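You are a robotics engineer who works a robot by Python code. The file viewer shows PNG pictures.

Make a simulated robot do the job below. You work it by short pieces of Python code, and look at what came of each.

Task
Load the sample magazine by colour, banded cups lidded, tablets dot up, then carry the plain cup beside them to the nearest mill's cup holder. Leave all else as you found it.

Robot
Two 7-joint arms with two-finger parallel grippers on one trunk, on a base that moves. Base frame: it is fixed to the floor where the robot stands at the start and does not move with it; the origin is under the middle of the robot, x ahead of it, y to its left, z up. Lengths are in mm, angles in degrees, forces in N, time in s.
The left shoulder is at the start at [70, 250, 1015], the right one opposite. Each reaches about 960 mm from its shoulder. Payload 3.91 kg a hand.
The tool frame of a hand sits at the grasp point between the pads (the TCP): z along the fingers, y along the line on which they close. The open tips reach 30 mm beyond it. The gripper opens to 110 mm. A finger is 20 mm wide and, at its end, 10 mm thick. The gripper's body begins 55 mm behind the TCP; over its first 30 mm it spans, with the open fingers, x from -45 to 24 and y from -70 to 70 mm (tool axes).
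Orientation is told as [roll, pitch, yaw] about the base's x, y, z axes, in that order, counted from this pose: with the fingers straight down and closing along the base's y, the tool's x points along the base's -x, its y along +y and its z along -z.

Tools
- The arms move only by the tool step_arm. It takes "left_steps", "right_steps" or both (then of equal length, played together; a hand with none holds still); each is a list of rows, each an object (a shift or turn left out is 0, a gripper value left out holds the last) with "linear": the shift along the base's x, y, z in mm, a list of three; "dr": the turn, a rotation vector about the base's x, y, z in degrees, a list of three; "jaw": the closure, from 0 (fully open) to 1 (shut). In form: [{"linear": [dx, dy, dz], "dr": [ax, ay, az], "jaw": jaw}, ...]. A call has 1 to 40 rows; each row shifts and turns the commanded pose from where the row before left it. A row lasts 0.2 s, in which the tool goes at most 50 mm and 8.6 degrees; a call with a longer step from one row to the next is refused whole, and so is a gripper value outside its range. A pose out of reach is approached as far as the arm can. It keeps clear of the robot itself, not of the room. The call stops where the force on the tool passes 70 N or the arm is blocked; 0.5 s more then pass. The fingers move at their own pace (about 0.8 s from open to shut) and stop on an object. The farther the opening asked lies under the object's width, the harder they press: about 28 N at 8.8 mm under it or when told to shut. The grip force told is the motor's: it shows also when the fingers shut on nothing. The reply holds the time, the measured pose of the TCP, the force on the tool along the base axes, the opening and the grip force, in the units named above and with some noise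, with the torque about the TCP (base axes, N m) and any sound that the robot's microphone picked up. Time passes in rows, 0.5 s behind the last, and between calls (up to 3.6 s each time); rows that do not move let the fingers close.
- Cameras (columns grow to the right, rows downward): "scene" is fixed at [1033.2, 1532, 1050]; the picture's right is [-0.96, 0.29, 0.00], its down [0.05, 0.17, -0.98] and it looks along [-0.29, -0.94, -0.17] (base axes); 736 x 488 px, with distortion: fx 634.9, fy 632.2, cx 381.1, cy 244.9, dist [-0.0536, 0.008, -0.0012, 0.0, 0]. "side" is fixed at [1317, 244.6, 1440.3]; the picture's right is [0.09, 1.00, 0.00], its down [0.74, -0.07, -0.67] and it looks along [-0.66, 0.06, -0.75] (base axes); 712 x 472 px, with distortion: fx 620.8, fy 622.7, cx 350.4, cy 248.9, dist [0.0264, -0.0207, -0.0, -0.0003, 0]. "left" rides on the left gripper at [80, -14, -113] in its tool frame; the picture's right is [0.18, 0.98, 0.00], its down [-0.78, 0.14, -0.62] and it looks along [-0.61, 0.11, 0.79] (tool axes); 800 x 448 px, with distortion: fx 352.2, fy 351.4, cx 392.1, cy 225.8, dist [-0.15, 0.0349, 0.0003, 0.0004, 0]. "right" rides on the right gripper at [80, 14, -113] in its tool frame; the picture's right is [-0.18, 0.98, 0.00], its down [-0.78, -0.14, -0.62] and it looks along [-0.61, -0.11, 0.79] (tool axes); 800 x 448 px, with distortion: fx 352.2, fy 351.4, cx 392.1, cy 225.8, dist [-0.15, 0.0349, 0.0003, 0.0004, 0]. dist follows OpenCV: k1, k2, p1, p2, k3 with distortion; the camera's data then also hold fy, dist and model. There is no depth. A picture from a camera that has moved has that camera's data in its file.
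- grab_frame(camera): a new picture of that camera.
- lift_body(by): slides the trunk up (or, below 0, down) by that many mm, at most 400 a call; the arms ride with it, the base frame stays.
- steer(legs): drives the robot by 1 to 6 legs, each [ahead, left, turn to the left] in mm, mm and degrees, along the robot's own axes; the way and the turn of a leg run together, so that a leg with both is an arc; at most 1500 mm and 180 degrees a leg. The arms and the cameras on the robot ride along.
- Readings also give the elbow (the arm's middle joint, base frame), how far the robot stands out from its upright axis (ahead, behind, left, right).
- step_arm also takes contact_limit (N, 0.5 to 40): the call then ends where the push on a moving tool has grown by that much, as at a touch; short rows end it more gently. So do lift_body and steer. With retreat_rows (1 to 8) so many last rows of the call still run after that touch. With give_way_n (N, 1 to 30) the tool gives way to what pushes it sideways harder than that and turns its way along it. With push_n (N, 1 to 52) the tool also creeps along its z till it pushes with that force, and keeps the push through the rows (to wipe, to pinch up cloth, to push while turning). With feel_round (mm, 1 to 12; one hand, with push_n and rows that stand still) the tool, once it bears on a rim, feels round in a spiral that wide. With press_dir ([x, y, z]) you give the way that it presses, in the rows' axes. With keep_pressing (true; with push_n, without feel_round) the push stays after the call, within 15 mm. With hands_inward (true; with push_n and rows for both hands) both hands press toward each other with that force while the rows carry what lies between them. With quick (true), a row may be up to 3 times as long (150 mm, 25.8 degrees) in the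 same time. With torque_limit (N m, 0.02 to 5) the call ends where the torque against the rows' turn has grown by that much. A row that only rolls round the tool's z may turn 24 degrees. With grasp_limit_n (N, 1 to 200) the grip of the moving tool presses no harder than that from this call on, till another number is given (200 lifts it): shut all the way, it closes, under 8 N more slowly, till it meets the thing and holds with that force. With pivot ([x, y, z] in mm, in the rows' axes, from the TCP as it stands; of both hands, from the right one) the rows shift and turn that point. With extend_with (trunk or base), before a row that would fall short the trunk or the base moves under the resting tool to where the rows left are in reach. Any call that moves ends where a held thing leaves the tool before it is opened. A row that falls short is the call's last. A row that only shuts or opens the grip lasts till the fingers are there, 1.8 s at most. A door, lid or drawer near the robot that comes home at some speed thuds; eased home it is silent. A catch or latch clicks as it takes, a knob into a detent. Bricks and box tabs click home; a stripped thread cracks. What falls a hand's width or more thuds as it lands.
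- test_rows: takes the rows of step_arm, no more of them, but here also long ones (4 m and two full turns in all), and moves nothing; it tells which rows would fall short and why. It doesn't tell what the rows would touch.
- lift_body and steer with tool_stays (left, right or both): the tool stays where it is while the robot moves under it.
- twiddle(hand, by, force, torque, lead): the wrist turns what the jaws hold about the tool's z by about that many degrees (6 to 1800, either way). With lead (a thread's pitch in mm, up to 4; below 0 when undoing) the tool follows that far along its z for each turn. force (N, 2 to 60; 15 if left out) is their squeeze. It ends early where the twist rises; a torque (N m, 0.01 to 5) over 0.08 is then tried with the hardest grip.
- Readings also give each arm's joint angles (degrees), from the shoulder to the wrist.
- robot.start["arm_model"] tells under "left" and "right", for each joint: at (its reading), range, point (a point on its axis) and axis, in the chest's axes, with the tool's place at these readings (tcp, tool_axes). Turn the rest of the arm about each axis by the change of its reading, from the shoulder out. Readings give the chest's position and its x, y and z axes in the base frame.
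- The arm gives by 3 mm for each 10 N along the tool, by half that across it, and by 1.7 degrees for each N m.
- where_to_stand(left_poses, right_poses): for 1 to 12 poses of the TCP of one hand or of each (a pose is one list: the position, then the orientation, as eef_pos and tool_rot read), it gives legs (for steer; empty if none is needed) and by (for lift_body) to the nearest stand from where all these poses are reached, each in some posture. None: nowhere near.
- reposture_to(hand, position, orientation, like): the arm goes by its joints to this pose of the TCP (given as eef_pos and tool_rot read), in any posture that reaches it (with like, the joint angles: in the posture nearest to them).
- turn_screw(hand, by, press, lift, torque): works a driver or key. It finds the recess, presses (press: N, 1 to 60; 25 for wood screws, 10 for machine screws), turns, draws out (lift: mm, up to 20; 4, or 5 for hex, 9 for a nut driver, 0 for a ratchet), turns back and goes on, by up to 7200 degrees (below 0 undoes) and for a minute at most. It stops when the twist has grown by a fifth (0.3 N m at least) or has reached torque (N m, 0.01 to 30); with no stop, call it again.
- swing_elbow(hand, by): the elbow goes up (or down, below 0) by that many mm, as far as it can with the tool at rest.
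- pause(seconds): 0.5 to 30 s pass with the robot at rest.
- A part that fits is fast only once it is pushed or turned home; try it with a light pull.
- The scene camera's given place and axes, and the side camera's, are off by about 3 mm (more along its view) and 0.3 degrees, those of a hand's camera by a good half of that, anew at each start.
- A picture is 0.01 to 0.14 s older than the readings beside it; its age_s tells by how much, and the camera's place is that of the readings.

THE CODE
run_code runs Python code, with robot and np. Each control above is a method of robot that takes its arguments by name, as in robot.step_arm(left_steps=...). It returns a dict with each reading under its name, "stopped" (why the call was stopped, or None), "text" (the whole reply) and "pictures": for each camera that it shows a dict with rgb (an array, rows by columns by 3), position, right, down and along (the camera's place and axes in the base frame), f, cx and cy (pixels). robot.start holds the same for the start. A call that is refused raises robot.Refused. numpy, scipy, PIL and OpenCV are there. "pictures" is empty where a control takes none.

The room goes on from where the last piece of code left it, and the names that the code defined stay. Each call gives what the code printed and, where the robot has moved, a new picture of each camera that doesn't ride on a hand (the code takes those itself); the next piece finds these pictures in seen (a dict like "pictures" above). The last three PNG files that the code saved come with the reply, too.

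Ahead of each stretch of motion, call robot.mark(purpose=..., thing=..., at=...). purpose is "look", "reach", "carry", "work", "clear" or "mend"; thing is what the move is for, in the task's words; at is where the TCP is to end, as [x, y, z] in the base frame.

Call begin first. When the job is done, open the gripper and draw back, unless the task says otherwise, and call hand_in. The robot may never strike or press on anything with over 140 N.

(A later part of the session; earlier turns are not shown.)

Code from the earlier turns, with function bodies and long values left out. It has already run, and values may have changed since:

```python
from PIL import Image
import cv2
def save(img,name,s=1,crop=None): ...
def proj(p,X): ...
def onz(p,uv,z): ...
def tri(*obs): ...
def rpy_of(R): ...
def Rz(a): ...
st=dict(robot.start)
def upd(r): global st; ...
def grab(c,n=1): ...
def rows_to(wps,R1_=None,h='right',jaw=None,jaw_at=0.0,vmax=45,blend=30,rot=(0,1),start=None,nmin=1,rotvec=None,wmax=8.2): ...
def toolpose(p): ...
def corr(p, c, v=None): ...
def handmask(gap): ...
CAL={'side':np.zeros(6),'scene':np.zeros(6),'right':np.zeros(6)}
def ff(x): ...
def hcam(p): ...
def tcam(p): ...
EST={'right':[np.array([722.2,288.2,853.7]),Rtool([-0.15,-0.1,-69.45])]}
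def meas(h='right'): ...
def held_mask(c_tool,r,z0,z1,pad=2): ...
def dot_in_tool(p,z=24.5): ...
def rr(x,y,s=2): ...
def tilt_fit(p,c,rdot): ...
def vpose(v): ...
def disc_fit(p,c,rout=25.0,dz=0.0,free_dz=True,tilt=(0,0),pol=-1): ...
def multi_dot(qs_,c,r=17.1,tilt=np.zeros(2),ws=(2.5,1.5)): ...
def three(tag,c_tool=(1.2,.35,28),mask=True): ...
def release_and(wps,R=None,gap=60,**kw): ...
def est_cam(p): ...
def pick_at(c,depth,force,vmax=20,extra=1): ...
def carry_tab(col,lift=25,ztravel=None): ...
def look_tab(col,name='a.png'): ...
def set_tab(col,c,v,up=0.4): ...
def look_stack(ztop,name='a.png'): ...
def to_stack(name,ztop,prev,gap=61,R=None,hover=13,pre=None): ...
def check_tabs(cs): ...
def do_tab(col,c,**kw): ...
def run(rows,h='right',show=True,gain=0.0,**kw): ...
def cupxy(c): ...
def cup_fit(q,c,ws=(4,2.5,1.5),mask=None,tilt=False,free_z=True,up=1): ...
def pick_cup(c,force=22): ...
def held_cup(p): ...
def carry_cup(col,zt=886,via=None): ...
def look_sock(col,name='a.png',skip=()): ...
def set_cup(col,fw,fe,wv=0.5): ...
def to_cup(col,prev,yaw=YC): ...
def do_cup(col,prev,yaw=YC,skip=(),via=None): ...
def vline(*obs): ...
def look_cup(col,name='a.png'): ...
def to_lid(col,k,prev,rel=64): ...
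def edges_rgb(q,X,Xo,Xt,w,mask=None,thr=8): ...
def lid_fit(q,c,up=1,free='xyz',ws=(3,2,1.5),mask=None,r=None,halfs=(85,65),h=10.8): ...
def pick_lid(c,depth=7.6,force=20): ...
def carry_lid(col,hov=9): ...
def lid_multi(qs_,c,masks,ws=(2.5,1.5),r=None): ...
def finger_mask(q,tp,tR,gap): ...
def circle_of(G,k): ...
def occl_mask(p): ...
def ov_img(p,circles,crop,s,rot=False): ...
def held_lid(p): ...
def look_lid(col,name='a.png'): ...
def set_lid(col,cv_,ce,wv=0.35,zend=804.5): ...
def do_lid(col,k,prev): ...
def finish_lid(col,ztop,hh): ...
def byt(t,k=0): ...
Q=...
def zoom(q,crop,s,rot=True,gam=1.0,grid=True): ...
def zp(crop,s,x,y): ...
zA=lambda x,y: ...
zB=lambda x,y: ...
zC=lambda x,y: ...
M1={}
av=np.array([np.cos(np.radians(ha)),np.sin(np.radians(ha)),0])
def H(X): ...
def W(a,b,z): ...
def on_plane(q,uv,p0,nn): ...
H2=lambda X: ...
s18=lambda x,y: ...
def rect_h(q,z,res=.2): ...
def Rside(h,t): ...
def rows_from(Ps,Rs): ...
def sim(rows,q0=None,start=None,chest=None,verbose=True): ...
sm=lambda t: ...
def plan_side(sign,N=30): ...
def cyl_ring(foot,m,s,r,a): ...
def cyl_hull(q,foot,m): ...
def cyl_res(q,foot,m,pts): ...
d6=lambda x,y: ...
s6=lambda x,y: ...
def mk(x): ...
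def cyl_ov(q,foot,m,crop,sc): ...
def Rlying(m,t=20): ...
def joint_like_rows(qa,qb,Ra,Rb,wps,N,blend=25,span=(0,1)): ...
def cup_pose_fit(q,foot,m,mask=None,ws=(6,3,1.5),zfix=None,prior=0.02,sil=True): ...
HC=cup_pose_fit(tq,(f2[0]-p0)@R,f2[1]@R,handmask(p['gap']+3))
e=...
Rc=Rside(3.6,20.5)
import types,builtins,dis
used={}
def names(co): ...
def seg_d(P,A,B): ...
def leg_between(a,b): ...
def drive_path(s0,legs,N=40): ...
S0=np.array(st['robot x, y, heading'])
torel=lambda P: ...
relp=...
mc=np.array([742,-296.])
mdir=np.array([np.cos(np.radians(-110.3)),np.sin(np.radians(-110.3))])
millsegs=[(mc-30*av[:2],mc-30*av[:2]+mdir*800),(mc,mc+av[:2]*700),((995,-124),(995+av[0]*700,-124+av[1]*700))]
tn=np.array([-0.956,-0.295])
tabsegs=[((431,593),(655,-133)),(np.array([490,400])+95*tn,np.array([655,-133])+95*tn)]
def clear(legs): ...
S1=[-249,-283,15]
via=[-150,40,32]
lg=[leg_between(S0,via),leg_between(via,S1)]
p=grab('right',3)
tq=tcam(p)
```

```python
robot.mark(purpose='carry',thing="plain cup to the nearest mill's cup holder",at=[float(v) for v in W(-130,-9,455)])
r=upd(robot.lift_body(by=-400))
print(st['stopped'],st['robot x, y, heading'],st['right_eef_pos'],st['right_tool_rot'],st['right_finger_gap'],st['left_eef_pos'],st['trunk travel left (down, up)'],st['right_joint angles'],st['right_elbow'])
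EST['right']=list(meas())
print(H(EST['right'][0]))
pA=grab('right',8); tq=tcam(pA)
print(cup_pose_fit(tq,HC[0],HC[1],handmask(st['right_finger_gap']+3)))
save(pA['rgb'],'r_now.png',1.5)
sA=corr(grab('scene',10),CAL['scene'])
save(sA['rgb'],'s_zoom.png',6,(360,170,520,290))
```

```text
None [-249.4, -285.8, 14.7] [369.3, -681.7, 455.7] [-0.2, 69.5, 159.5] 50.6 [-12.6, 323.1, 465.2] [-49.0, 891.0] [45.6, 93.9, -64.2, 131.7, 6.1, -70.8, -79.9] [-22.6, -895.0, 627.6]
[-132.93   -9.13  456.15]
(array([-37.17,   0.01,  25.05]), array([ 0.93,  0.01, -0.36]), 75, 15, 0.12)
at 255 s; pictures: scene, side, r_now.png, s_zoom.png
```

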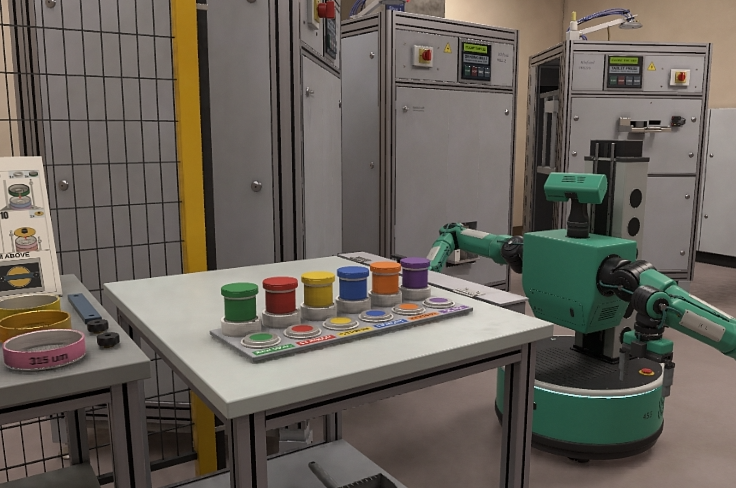

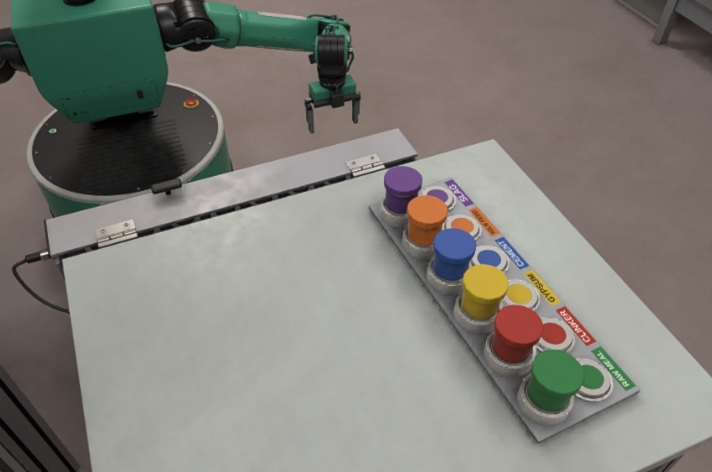

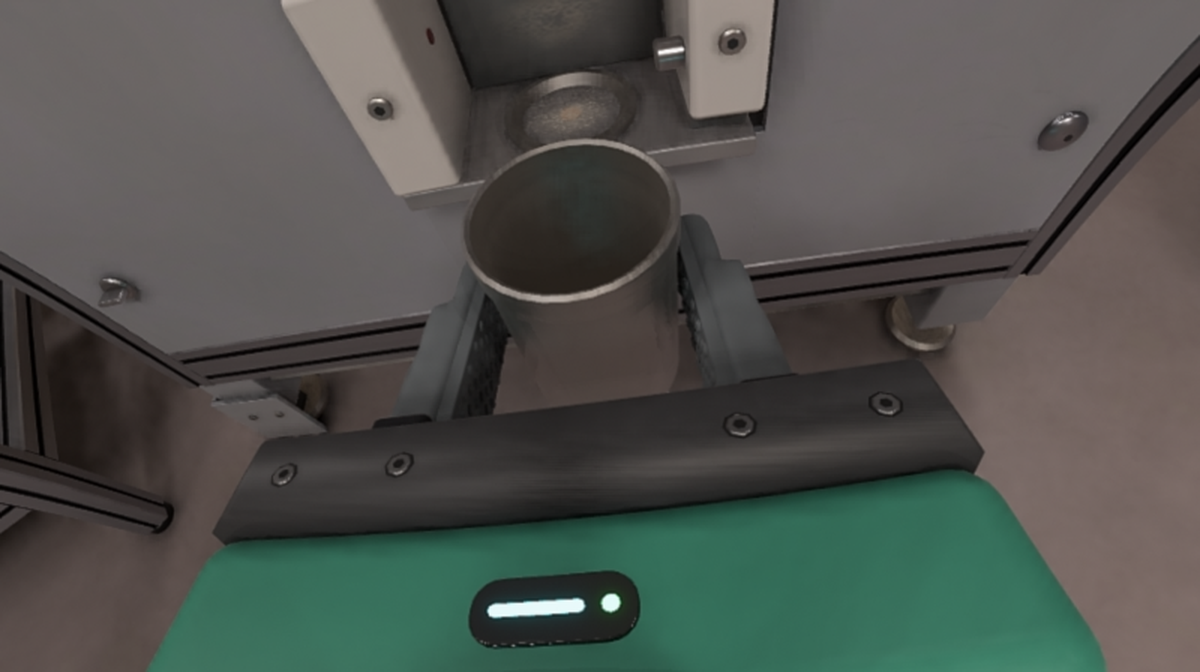

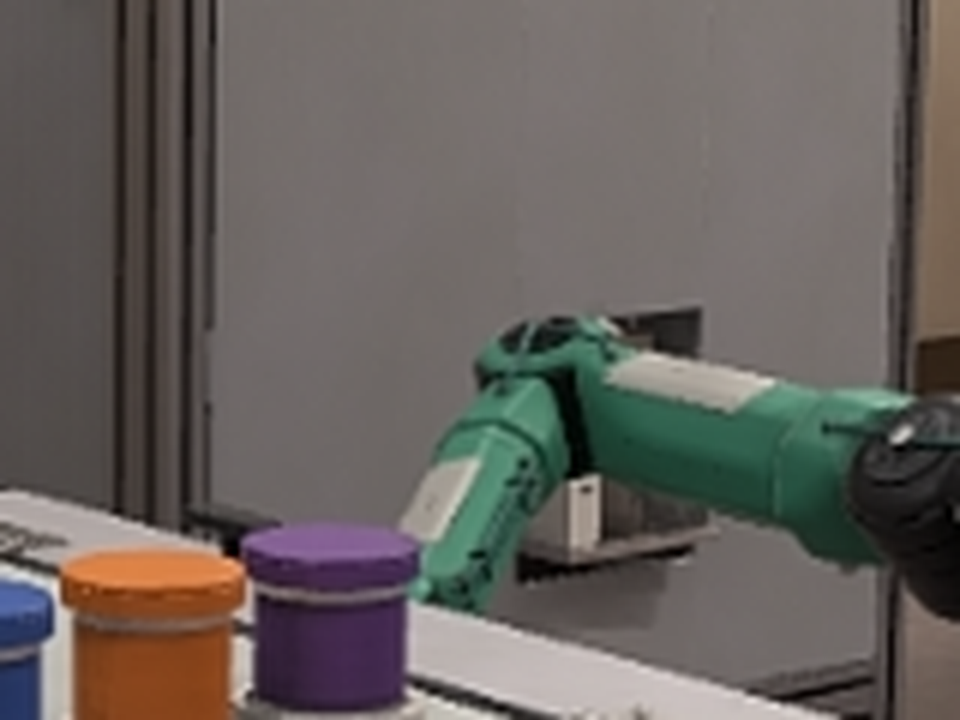

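```python
pA=grab('right',24); qA=hcam(pA)
def holder_ov(q,name,crop=(170,0,550,190),sc=4,seat=(39.5,-1,395)):
    im=(255*(np.clip(q['rgb'],0,255)/255)**.7).astype(np.uint8)
    im=np.array(Image.fromarray(im).crop(crop).resize(((crop[2]-crop[0])*sc,(crop[3]-crop[1])*sc),Image.LANCZOS))
    raw=im.copy()
    def dot(X,c=(255,0,255),r_=2):
        for u in np.atleast_2d(proj(q,np.atleast_2d(X))):
            cv2.circle(im,(int((u[0]+.5-crop[0])*sc),int((u[1]+.5-crop[1])*sc)),r_,c,-1)
    th=np.radians(np.arange(0,360,15))
    dot([W(seat[0]+27*np.cos(t_),seat[1]+27*np.sin(t_),seat[2]) for t_ in th],(0,255,0))
    for b_ in (57.7,-57.7):
        dot([W(0,b_,z_) for z_ in np.arange(395,502,10)])
        dot([W(a_,b_,395) for a_ in np.arange(0,81,10)])
    dot([W(0,b_,395) for b_ in np.arange(-90,91,10)],(0,255,255))
    dot([W(45.5,-61.7,452.6),W(16,-62,435),W(-1.4,76.6,448.6),W(39.5,-1,494)],(255,255,0),4)
    Image.fromarray(im).save(name); Image.fromarray(raw).save('raw_'+name)
holder_ov(qA,'ovA.png')
Image.fromarray(rect_h(qA,395)).save('rectA.png')
print([ (k_, H(np.array(v_['position'])).round(0)) for k_,v_ in (Q.items() if isinstance(Q,dict) else enumerate(Q))], H(np.array(qA['position'])))
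```

```text
[('start', array([-420.,  684., 1005.])), ('way', array([-339., 1117., 1015.])), ('slip', array([  76., 1270.,  966.])), ('rt', array([ 179., 1206.,  885.])), ('os', array([-180., 1092., 1004.]))] [-212.35  -23.81  571.13]
at 255 s; pictures: ovA.png, raw_ovA.png, rectA.png
```

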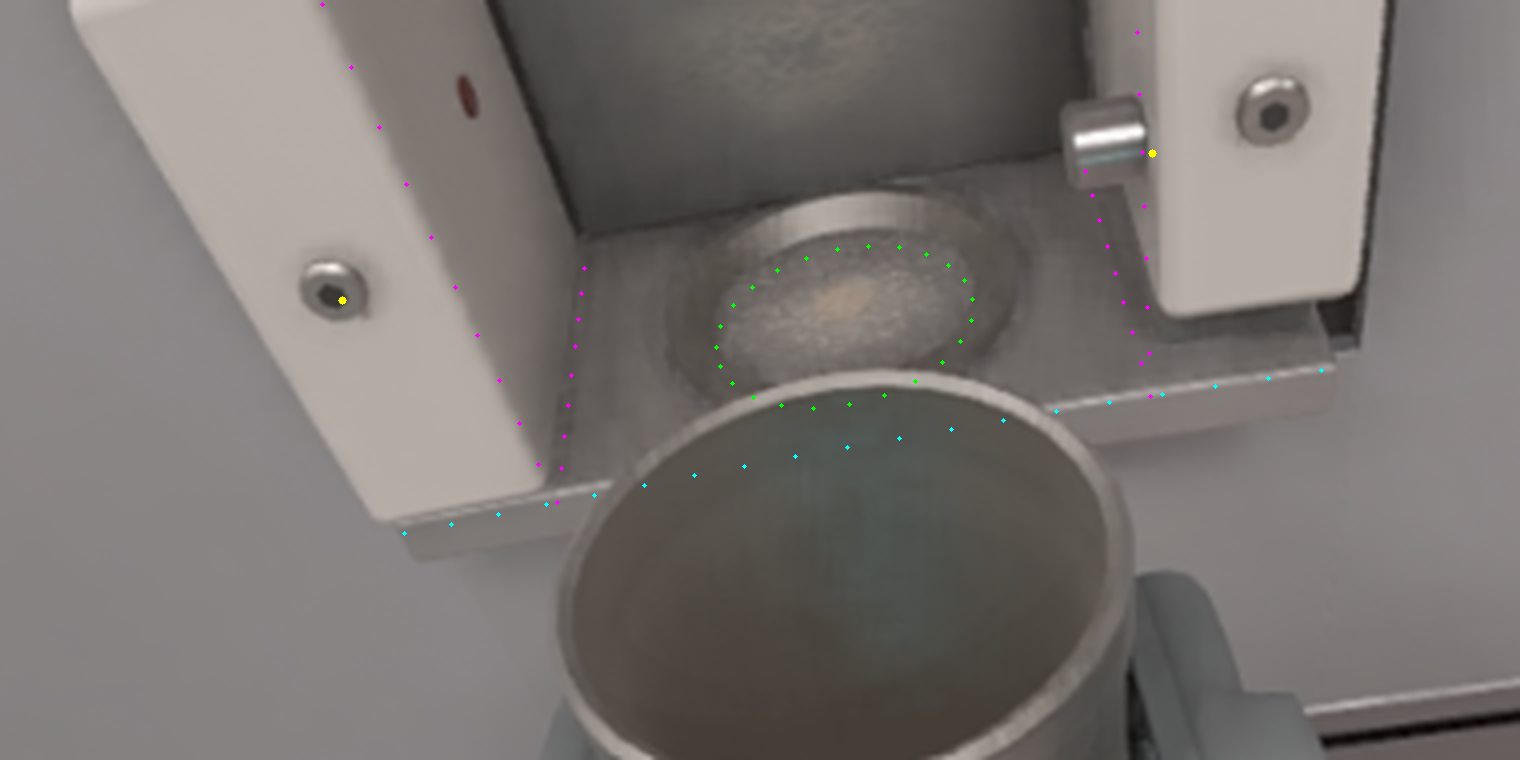

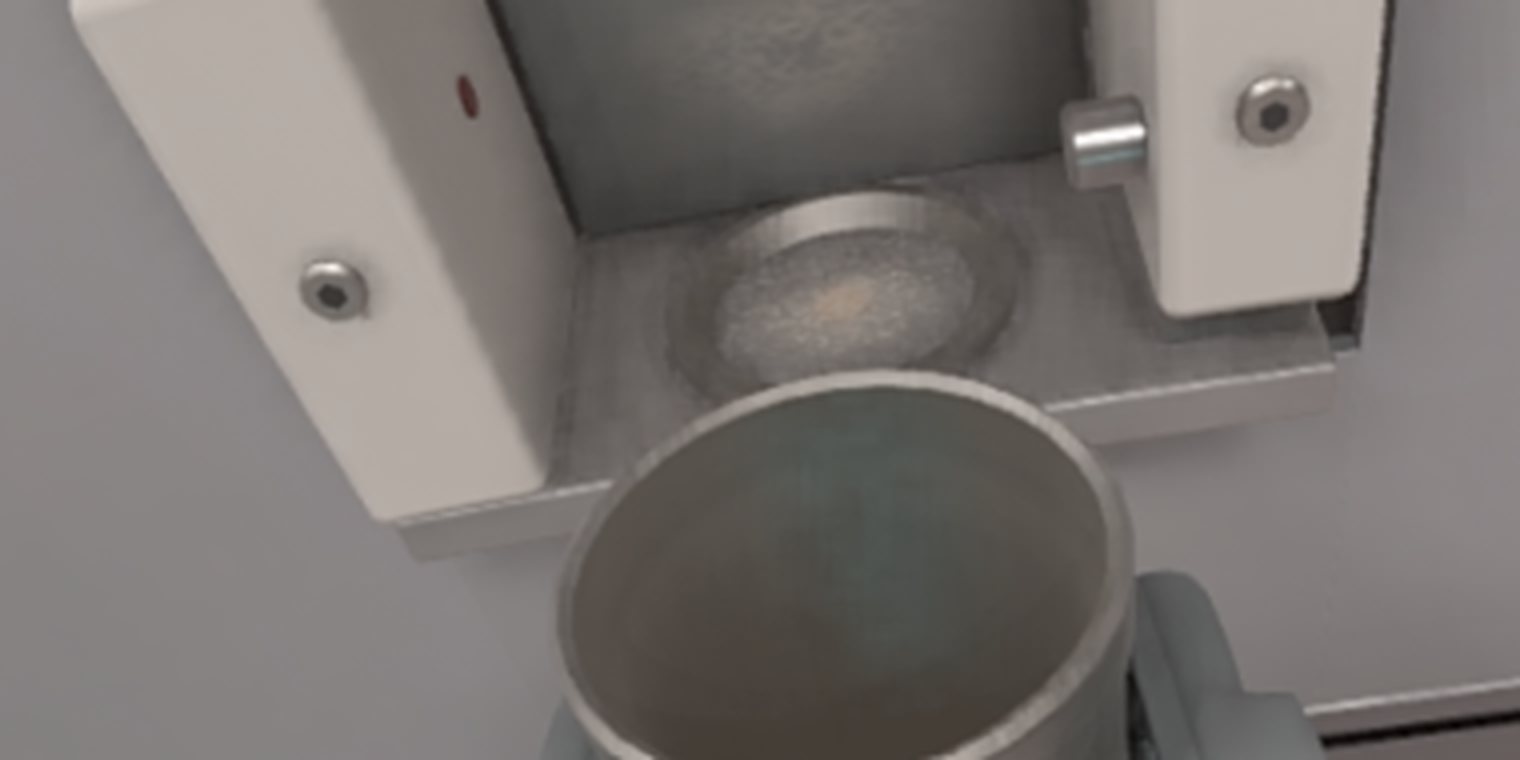

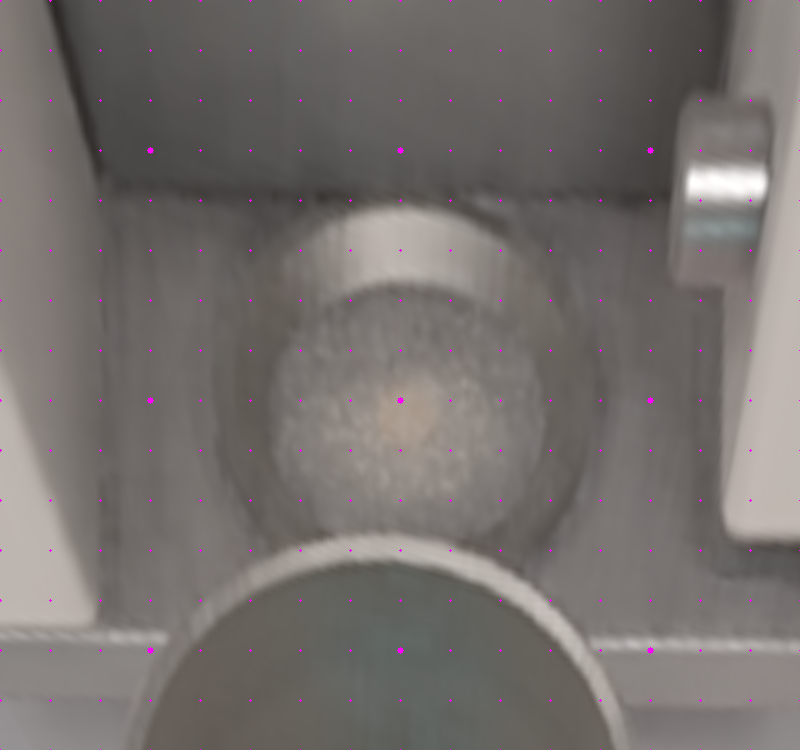

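```python
tiles=[];CR={}
for k_ in ['start','way','os','slip']:
    q=Q[k_]; u=proj(q,np.array([W(30,0,450)]))[0]
    d_=np.linalg.norm(np.array(q['position'])-W(30,0,450)); hw=int(130*352/d_)
    cr=(int(u[0])-hw,int(u[1])-hw,int(u[0])+hw,int(u[1])+hw); CR[k_]=(cr,600/(2*hw))
    im=(255*(np.clip(q['rgb'],0,255)/255)**.7).astype(np.uint8)
    tiles.append(np.array(Image.fromarray(im).crop(cr).resize((600,600),Image.LANCZOS)))
    print(k_,cr,d_)
Image.fromarray(np.vstack([np.hstack(tiles[:2]),np.hstack(tiles[2:])])).save('old.png')
print(M1)
```

```text
start (-11, 137, 81, 229) 989.3584881354324
way (3, 250, 73, 320) 1304.9386402916218
os (236, 338, 308, 410) 1242.1760874564889
slip (152, 349, 218, 415) 1371.5996142176796
{'Ltop outer': array([ 529.84, -631.77,  500.95]), 'Ltop inner': array([ 518.78, -666.19,  501.14]), 'open TL': array([ 583.35, -638.5 ,  584.31]), 'screwL': array([ 521.61, -647.14,  448.57]), 'red dot': array([ 517.58, -793.12,  452.63]), 'ball': array([ 489.98, -783.32,  434.82]), 'Rbot inner': array([ 473.86, -772.73,  414.32]), 'floor FR': array([ 465.34, -808.68,  389.24])}
at 255 s; pictures: old.png
```

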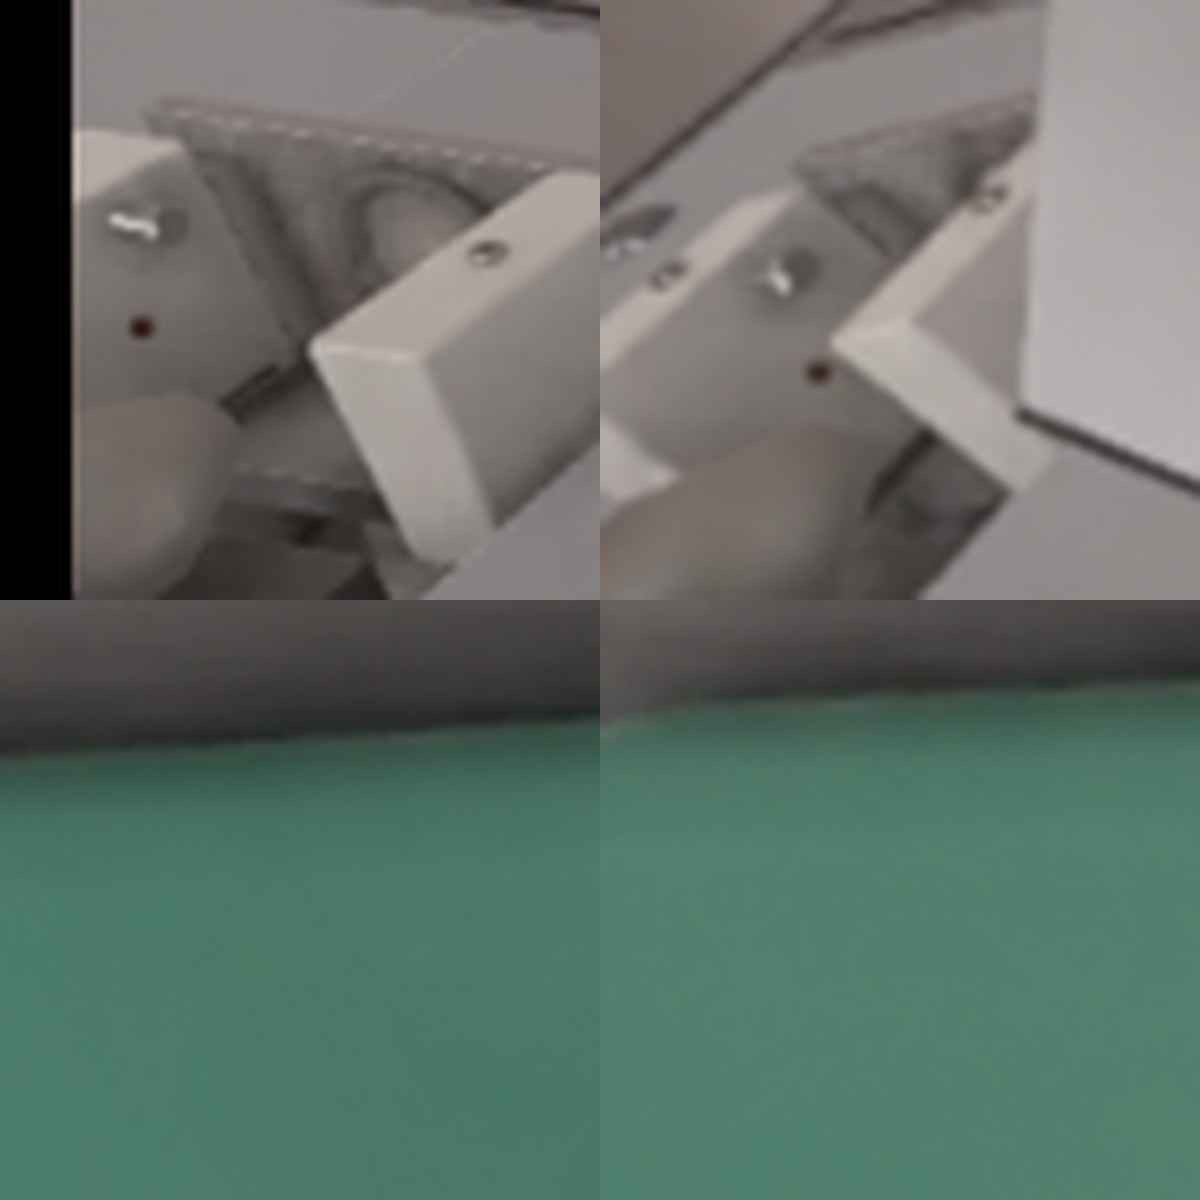

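```python
def uo(k_,x_,y_):
    cr,s_=CR[k_]; return (Q[k_],np.array([cr[0]+x_/s_-.5,cr[1]+y_/s_-.5]))
def uA(x_,y_,q=None,crop=(170,0),sc=4): return (q or qA,np.array([crop[0]+x_/sc-.5,crop[1]+y_/sc-.5]))
F_={'screwL':[uo('start',487,253),uo('way',388,197),uA(332,292)],
'screwR':[uo('way',68,275),uA(1273,112)],
'shelfFR':[uo('start',152,112),uo('way',200,163),uA(1333,366)],
'RbotInner':[uo('start',185,148),uo('way',197,187),uA(1164,318)],
'LtopOuter':[uo('start',415,358),uo('way',308,318),uA(74,8)],
'pin tip':[uo('start',165,222),uo('way',198,270),uA(1072,146)],
}
for k_,v_ in F_.items():
    X,res=tri(*v_); print(k_,H(X).round(1),res)
for z_ in (388,391,394,397):
    print(z_,[H(onz(*uA(*u),z_)).round(1) for u in [(397,522),(1333,366),(580,238),(1060,157),(845,302),(850,231),(718,325),(972,285)]])
```

```text
screwL [ -2.2  77.7 449.6] [0.3, 1.2, 1.2]
screwR [ -3.2 -77.8 449.3] [0.9, 0.9]
shelfFR [  2.6 -92.8 390.4] [0.2, 2.3, 2.5]
RbotInner [ -1.5 -60.  412.5] [1.0, 1.5, 0.7]
LtopOuter [  0.8  94.1 502. ] [0.6, 2.2, 2.2]
pin tip [ 12.2 -47.8 439.4] [1.4, 1.4, 1.5]
388 [array([ 12.7,  96.9, 388. ]), array([  9.3, -95.1, 388. ]), array([105.6,  63.1, 388. ]), array([ 99.8, -54.3, 388. ]), array([ 56.9,  -0.9, 388. ]), array([ 84.3,  -3.4, 388. ]), array([ 57.5,  27.6, 388. ]), array([ 54.7, -28.7, 388. ])]
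391 [array([  9. ,  94.9, 391. ]), array([  5.7, -94. , 391. ]), array([100.4,  61.7, 391. ]), array([ 94.7, -53.8, 391. ]), array([ 52.5,  -1.3, 391. ]), array([ 79.5,  -3.7, 391. ]), array([ 53.1,  26.8, 391. ]), array([ 50.3, -28.6, 391. ])]
394 [array([  5.3,  92.9, 394. ]), array([  2.1, -92.8, 394. ]), array([ 95.2,  60.3, 394. ]), array([ 89.5, -53.3, 394. ]), array([ 48.1,  -1.7, 394. ]), array([ 74.6,  -4. , 394. ]), array([ 48.6,  25.9, 394. ]), array([ 45.9, -28.5, 394. ])]
397 [array([  1.7,  91. , 397. ]), array([ -1.6, -91.6, 397. ]), array([ 90. ,  58.9, 397. ]), array([ 84.4, -52.8, 397. ]), array([ 43.7,  -2. , 397. ]), array([ 69.8,  -4.4, 397. ]), array([ 44.2,  25.1, 397. ]), array([ 41.6, -28.5, 397. ])]
at 255 s; pictures: none, as the robot has not moved
```

```python
tq=tcam(pA)
save((255*(np.clip(pA['rgb'],0,255)/255)**.7),'fing.png',4,(240,120,560,310))
def t_on(x_,y_,xt=10,crop=(0,0),sc=1.5): return on_plane(tq,np.array([crop[0]+x_/sc-.5,crop[1]+y_/sc-.5]),np.array([xt,0,0.]),np.array([1.,0,0])).round(1)
for nm_,u in dict(Rtip_in=(682,215),Rtip_out=(706,218),Rstep_in=(720,259),Rstep_out=(742,262),Rbase_out=(790,372),Rbase_in=(716,385),Lstep_out=(435,307),Lstep_in=(455,298),Lbase_out=(392,414),Lbase_in=(452,415)).items(): print(nm_,t_on(*u))
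for nm_,u in dict(railR=(918,360),railL=(266,441)).items(): print(nm_,on_plane(tq,np.array(u)/1.5-.5,np.array([0,0,-55.]),np.array([0,0,1.])).round(1))
RM=Rside(-20.7,20.6)
rows=rows_to([W(-50,-1,452),W(36,-1,452),W(36,-1,437)],RM,vmax=20,rot=(0,.4),blend=3)
o=sim(rows); print(robot.test_rows(right_steps=rows)['text'])
print([H(j_).round(0) for j_ in o[-1][1]])
```

```text
Rtip_in [10.  29.9 29.9]
Rtip_out [10.  36.2 25.6]
Rstep_in [10.  35.4  1.9]
Rstep_out [10.  40.3 -1.1]
Rbase_out [ 10.   39.8 -41.9]
Rbase_in [ 10.   25.8 -42.6]
Lstep_out [ 10.  -39.4   0. ]
Lstep_in [ 10.  -34.4   2.9]
Lbase_out [ 10.  -39.7 -39. ]
Lbase_in [ 10.  -25.8 -41.4]
railR [ 21.2  55.8 -55. ]
railL [ 22.  -54.9 -55. ]
2 [ 402. -691.  454.] [ 47.  90. -63. 126.   8. -69. -83.] 0.0 elbow [  -5. -897.  608.] cam [ 324. -677.  569.]
5 [ 457. -706.  452.] [ 49.  85. -62. 116.  10. -64. -89.] 0.0 elbow [  20. -887.  586.] cam [ 379. -692.  567.]
8 [ 510. -726.  452.] [ 51.  80. -61. 105.  11. -59. -94.] 0.0 elbow [  44. -875.  568.] cam [ 433. -712.  567.]
11 [ 530. -733.  437.] [ 51.  78. -61. 101.  10. -56. -95.] 0.0 elbow [  55. -869.  557.] cam [ 452. -719.  552.]
every row is in reach
[array([-696.,   39.,  613.]), array([-653.,  -23.,  613.]), array([-570., -108.,  597.]), array([-362., -293.,  557.]), array([-281., -207.,  538.]), array([-142.,    0.,  504.]), array([-90.,  -0., 484.])]
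at 255 s; pictures: scene, side, fing.png
```

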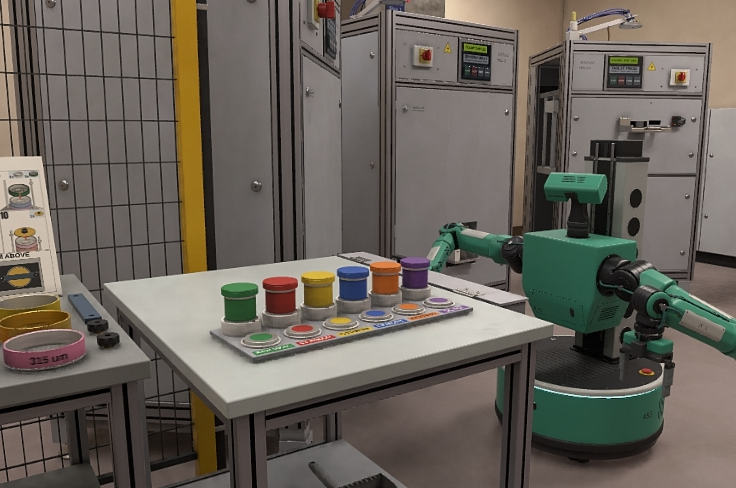

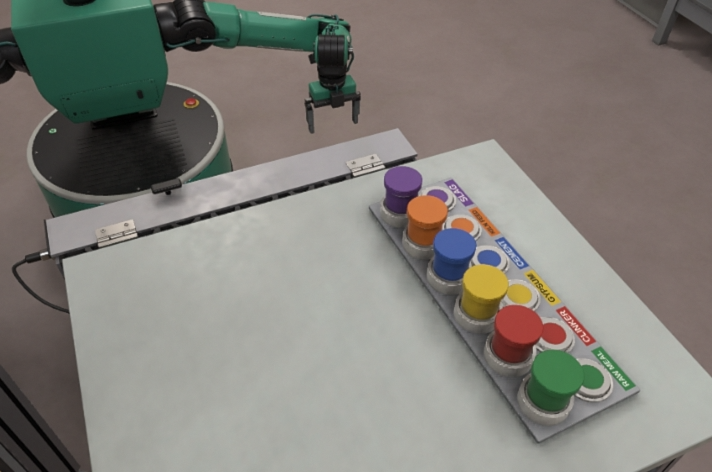

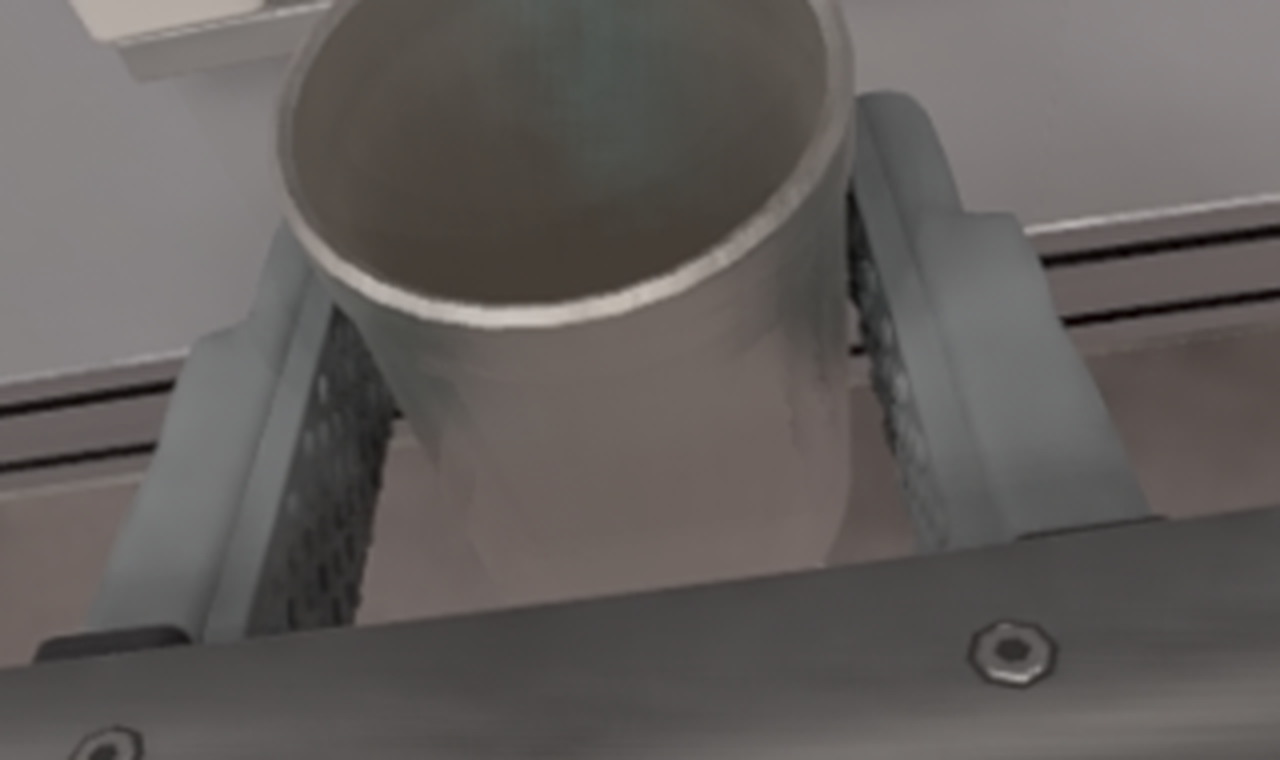

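```python
robot.mark(purpose='carry',thing="plain cup into the mill's cup holder",at=[float(v) for v in W(36,0,437)])
pm_,Rm_=toolpose(pA)
EST['right']=[(np.array(pm_)+np.array(st['right_eef_pos']))/2,Rm_]
print(H(EST['right'][0]),rpy_of(Rm_))
r=run(rows_to([W(-52,0,452)],RM,vmax=18))
pB=grab('right',24); qB=hcam(pB)
print('tool',H(toolpose(pB)[0]),rpy_of(toolpose(pB)[1]))
print(cup_pose_fit(tcam(pB),HC[0],HC[1],handmask(st['right_finger_gap']+3)))
holder_ov(qB,'ovB.png',crop=(120,0,620,270),sc=3,seat=(46,-1,394))
```

```text
[-132.93   -9.13  456.15] [ -0.2   69.5  159.42]
t 256.7 stop None | right [448.1, -701.7, 451.8] [0.1, 69.4, 159.2] F [1.3, 0.3, -2.0] gap 50.6 27.9 elbow [14.1, -886.4, 591.9] q [47.3, 86.4, -60.9, 117.8, 9.2, -65.0, -87.4]
   > right joints allow a turn about the tool's z of: [260.0, -80.0]
   est [ 447.53 -701.46  452.  ] [  0.01  69.4  159.29] innov [ 0.3   0.33 -0.23] [-0.02  0.01 -0.16]
tool [-52.3    0.86 451.74] [  0.05  69.4  159.22]
(array([-37.07,  -0.19,  24.02]), array([ 0.94,  0.01, -0.35]), 67, 31, 0.11)
at 257 s; pictures: scene, side, ovB.png, raw_ovB.png
```

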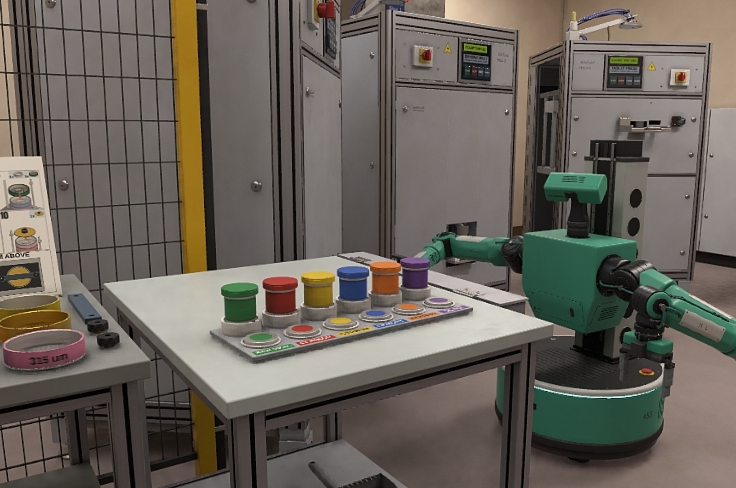

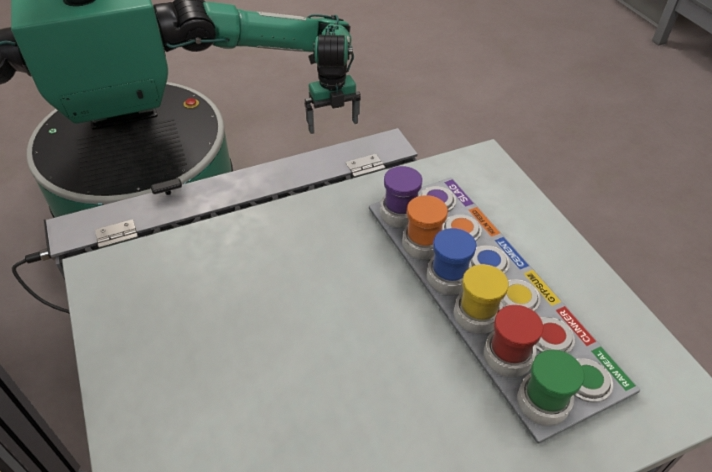

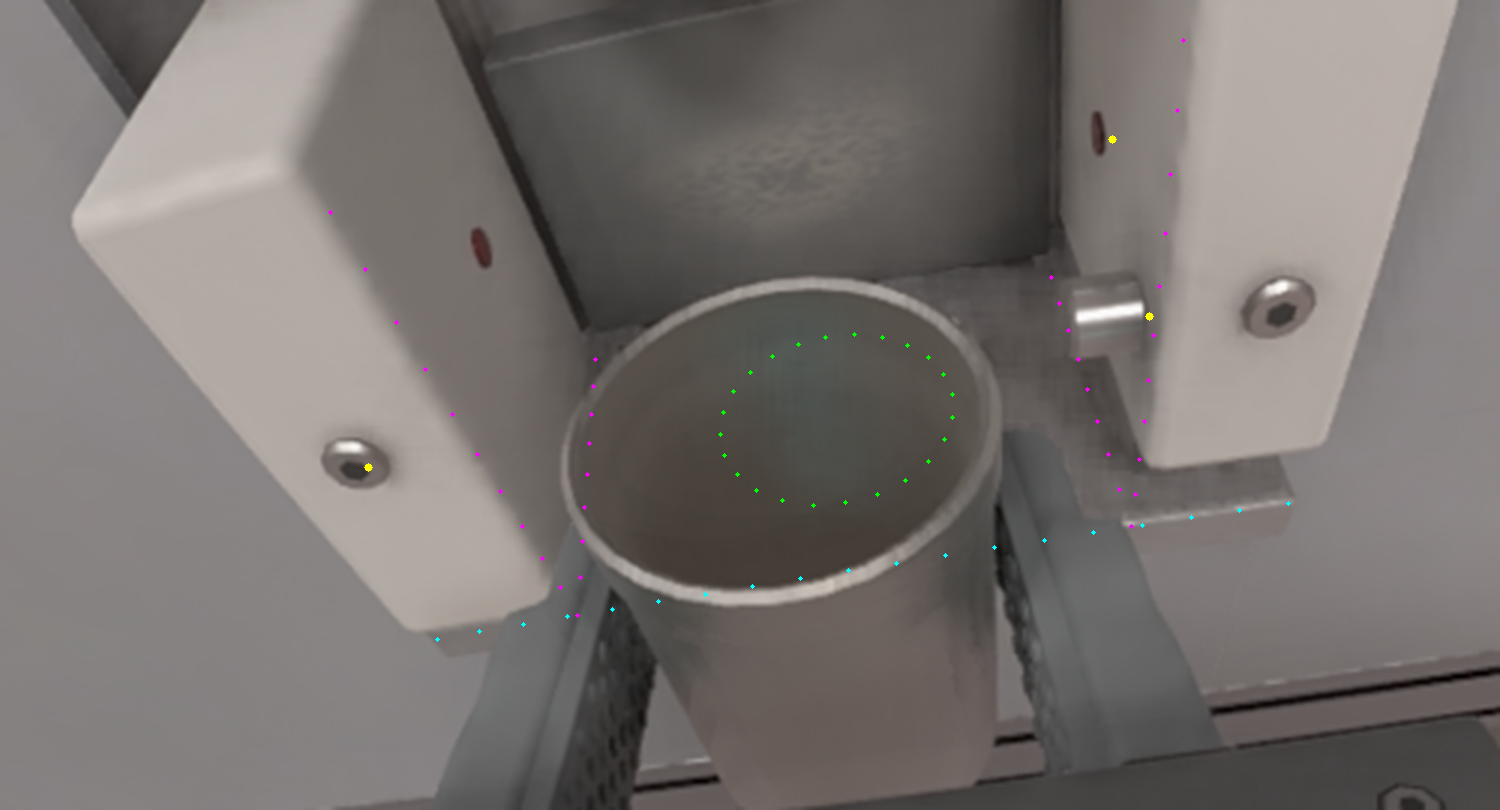

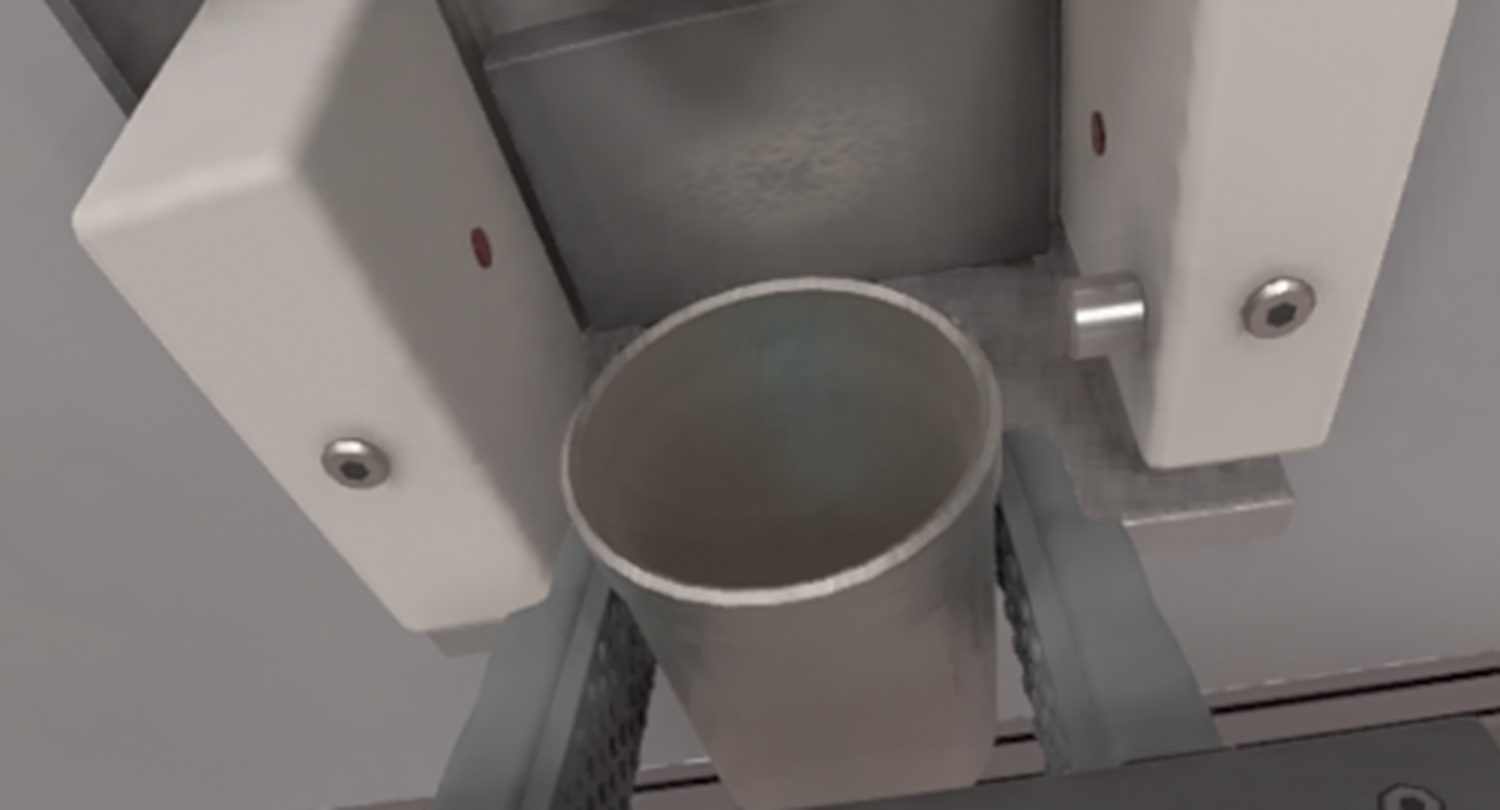

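```python
uB=lambda x_,y_:uA(x_,y_,qB,(120,0),3)
F2={'screwL':[uA(332,292),uB(354,465)],'screwR':[uA(1273,112),uB(1279,311)],'redL':[uA(467,97),uB(481,247)],
'shelfFR':[uA(1333,366),uB(1292,499)],'backL':[uA(580,238),uB(588,331)],'RbotIn':[uA(1166,317),uB(1152,466)],'RbotOut':[uA(1356,292),uB(1325,443)],'LbotOut':[uA(378,520),uB(410,630)],'pin':[uA(1068,146),uB(1073,320)],
'redR':[uo('start',141,327),uo('way',219,372),uB(1098,133)],'LtopOut':[uA(74,8),uB(75,222)]}
for k_,v_ in F2.items():
    X,res=tri(*v_); print(k_,H(X).round(1),res)
for k_,v_ in (('screwL',[uo('start',487,253),uo('way',388,197)]),('screwR',[uo('way',68,275)]),('shelfFR',[uo('start',152,112),uo('way',200,163)])):
    X,res=tri(*(v_+F2[k_])); print(k_,'all',H(X).round(1),res)
for z_ in (392,394,396,398):
    print(z_,[H(onz(*uB(*u),z_)).round(1) for u in [(1292,499),(1125,523),(588,331),(1050,255),(900,277)]],[H(onz(*uA(*u),z_)).round(1) for u in [(1333,366),(580,238),(1060,157)]])
```

```text
screwL [ -4.4  76.3 452.4] [0.3, 0.3]
screwR [ -3.1 -77.4 449.8] [0.8, 0.8]
redL [ 41.8  56.4 457.7] [0.4, 0.4]
shelfFR [  2.7 -92.6 393.2] [0.5, 0.5]
backL [ 86.6  58.3 399.1] [0.4, 0.4]
RbotIn [  1.4 -61.  411.1] [0.2, 0.2]
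RbotOut [  2.3 -95.5 409.6] [0.4, 0.4]
LbotOut [ -0.6  93.4 400.4] [0.2, 0.2]
pin [  9.7 -46.7 442.5] [0.3, 0.3]
redR [ 43.6 -58.5 454.7] [0.7, 1.0, 0.9]
LtopOut [ -1.5  91.9 505. ] [0.1, 0.1]
screwL all [ -2.2  77.9 449.9] [0.5, 1.3, 1.1, 0.6]
screwR all [ -3.3 -77.3 449.4] [0.9, 1.1, 0.5]
shelfFR all [  3.  -92.9 390.6] [0.6, 2.7, 2.2, 1.1]
392 [array([  3.3, -92.5, 392. ]), array([  3.5, -57.5, 392. ]), array([ 95.8,  61.7, 392. ]), array([ 92.5, -60.1, 392. ]), array([ 93.6, -21.6, 392. ])] [array([  4.5, -93.6, 392. ]), array([ 98.7,  61.2, 392. ]), array([ 93. , -53.6, 392. ])]
394 [array([  1.8, -91.6, 394. ]), array([  2., -57., 394.]), array([ 93.2,  60.8, 394. ]), array([ 89.9, -59.5, 394. ]), array([ 91. , -21.5, 394. ])] [array([  2.1, -92.8, 394. ]), array([ 95.2,  60.3, 394. ]), array([ 89.5, -53.3, 394. ])]
396 [array([  0.2, -90.7, 396. ]), array([  0.4, -56.5, 396. ]), array([ 90.6,  60. , 396. ]), array([ 87.4, -59. , 396. ]), array([ 88.5, -21.4, 396. ])] [array([ -0.3, -92. , 396. ]), array([ 91.7,  59.3, 396. ]), array([ 86.1, -52.9, 396. ])]
398 [array([ -1.3, -89.8, 398. ]), array([ -1.1, -56. , 398. ]), array([ 88. ,  59.1, 398. ]), array([ 84.8, -58.4, 398. ]), array([ 85.9, -21.3, 398. ])] [array([ -2.8, -91.2, 398. ]), array([ 88.3,  58.4, 398. ]), array([ 82.7, -52.6, 398. ])]
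at 257 s; pictures: none, as the robot has not moved
```

```python
rows=rows_to([W(35.8,-1,450),W(35.8,-1,441)],None,vmax=5,blend=4)
print(len(rows))
rows+= [{'linear':[0,0,-z_]} for z_ in (1.2,1.2,1,1,1,1,1)]
print(len(rows))
r=run(rows,contact_limit=4)
print(r['text'][:600])
pC=grab('right',16); qC=hcam(pC)
tp,tR=toolpose(pC)
print('tool',H(tp),rpy_of(tR))
fc=cup_pose_fit(tcam(pC),HC[0],HC[1],handmask(st['right_finger_gap']+3)); print(fc)
print('foot',H(tp+tR@fc[0]),'axis',tR@fc[1])
save((255*(np.clip(pC['rgb'],0,255)/255)**.7),'r_now.png',1.8)
```

```text
22
29
t 262.6 stop stopped in row 27 (right hand): the force on the tool changed by as much as was asked; the commanded pose now lies on the row's line, as far along as the tool got | right [528.6, -733.1, 438.8] [0.3, 69.5, 159.4] F [-0.7, 0.7, 0.6] gap 50.6 28.5 elbow [55.0, -865.8, 560.6] q [49.1, 78.8, -59.1, 101.3, 10.4, -56.1, -94.5]
   > right joints allow a turn about the tool's z of: [360.0, -80.0]
   > stopped in row 27 (right hand): the force on the tool changed by as much as was asked; the commanded pose now lies on the row's line, as far along as the tool got
   est [ 527.97 -732.58  439.47] [  0.3   69.46 159.45] innov [-1.56  0.28  5.87] [-0.11 -0.02 -0.1 ]
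time_s: 262.6
left_eef_pos: [-13.2, 321.8, 464.9]
left_tool_rot: [0.0, 0.1, 14.6]
left_wrist_force: [0.0, 0.1, -1.1]
left_torque: [0.02, 0.01, -0.02]
left_finger_gap: 110.0
left_finger_force: 0.1
left_joint angles: [-10.7, 72.2, 30.7, 119.6, 83.5, -115.1, 21.7]
left_elbow: [-348.5, 343.0, 500.7]
right_eef_pos: [528.6, -733.1, 438.8]
right_tool_rot: [0.3, 69.5, 159.4]
right_wrist_force: [-0.7, 0.7, 0.6]
right_torque: [-0.05, 0.02, 0.0]
right_finger_gap: 50.6
right_finger_force: 28.5
right_joint angles: [49.1, 78.8, -59.1, 101.3, 10.4, -56.1, -94.5]
right_elbow: [55.0, -865.8, 560.6]
right joint
tool [ 33.46  -1.01 440.14] [  0.3   69.41 159.5 ]
(array([-36.92,  -0.1 ,  23.58]), array([ 0.94,  0.01, -0.35]), 47, 25, 0.11)
foot [ 42.56  -1.07 397.29] axis [-0.   -0.01  1.  ]
at 263 s; pictures: scene, side, r_now.png
```

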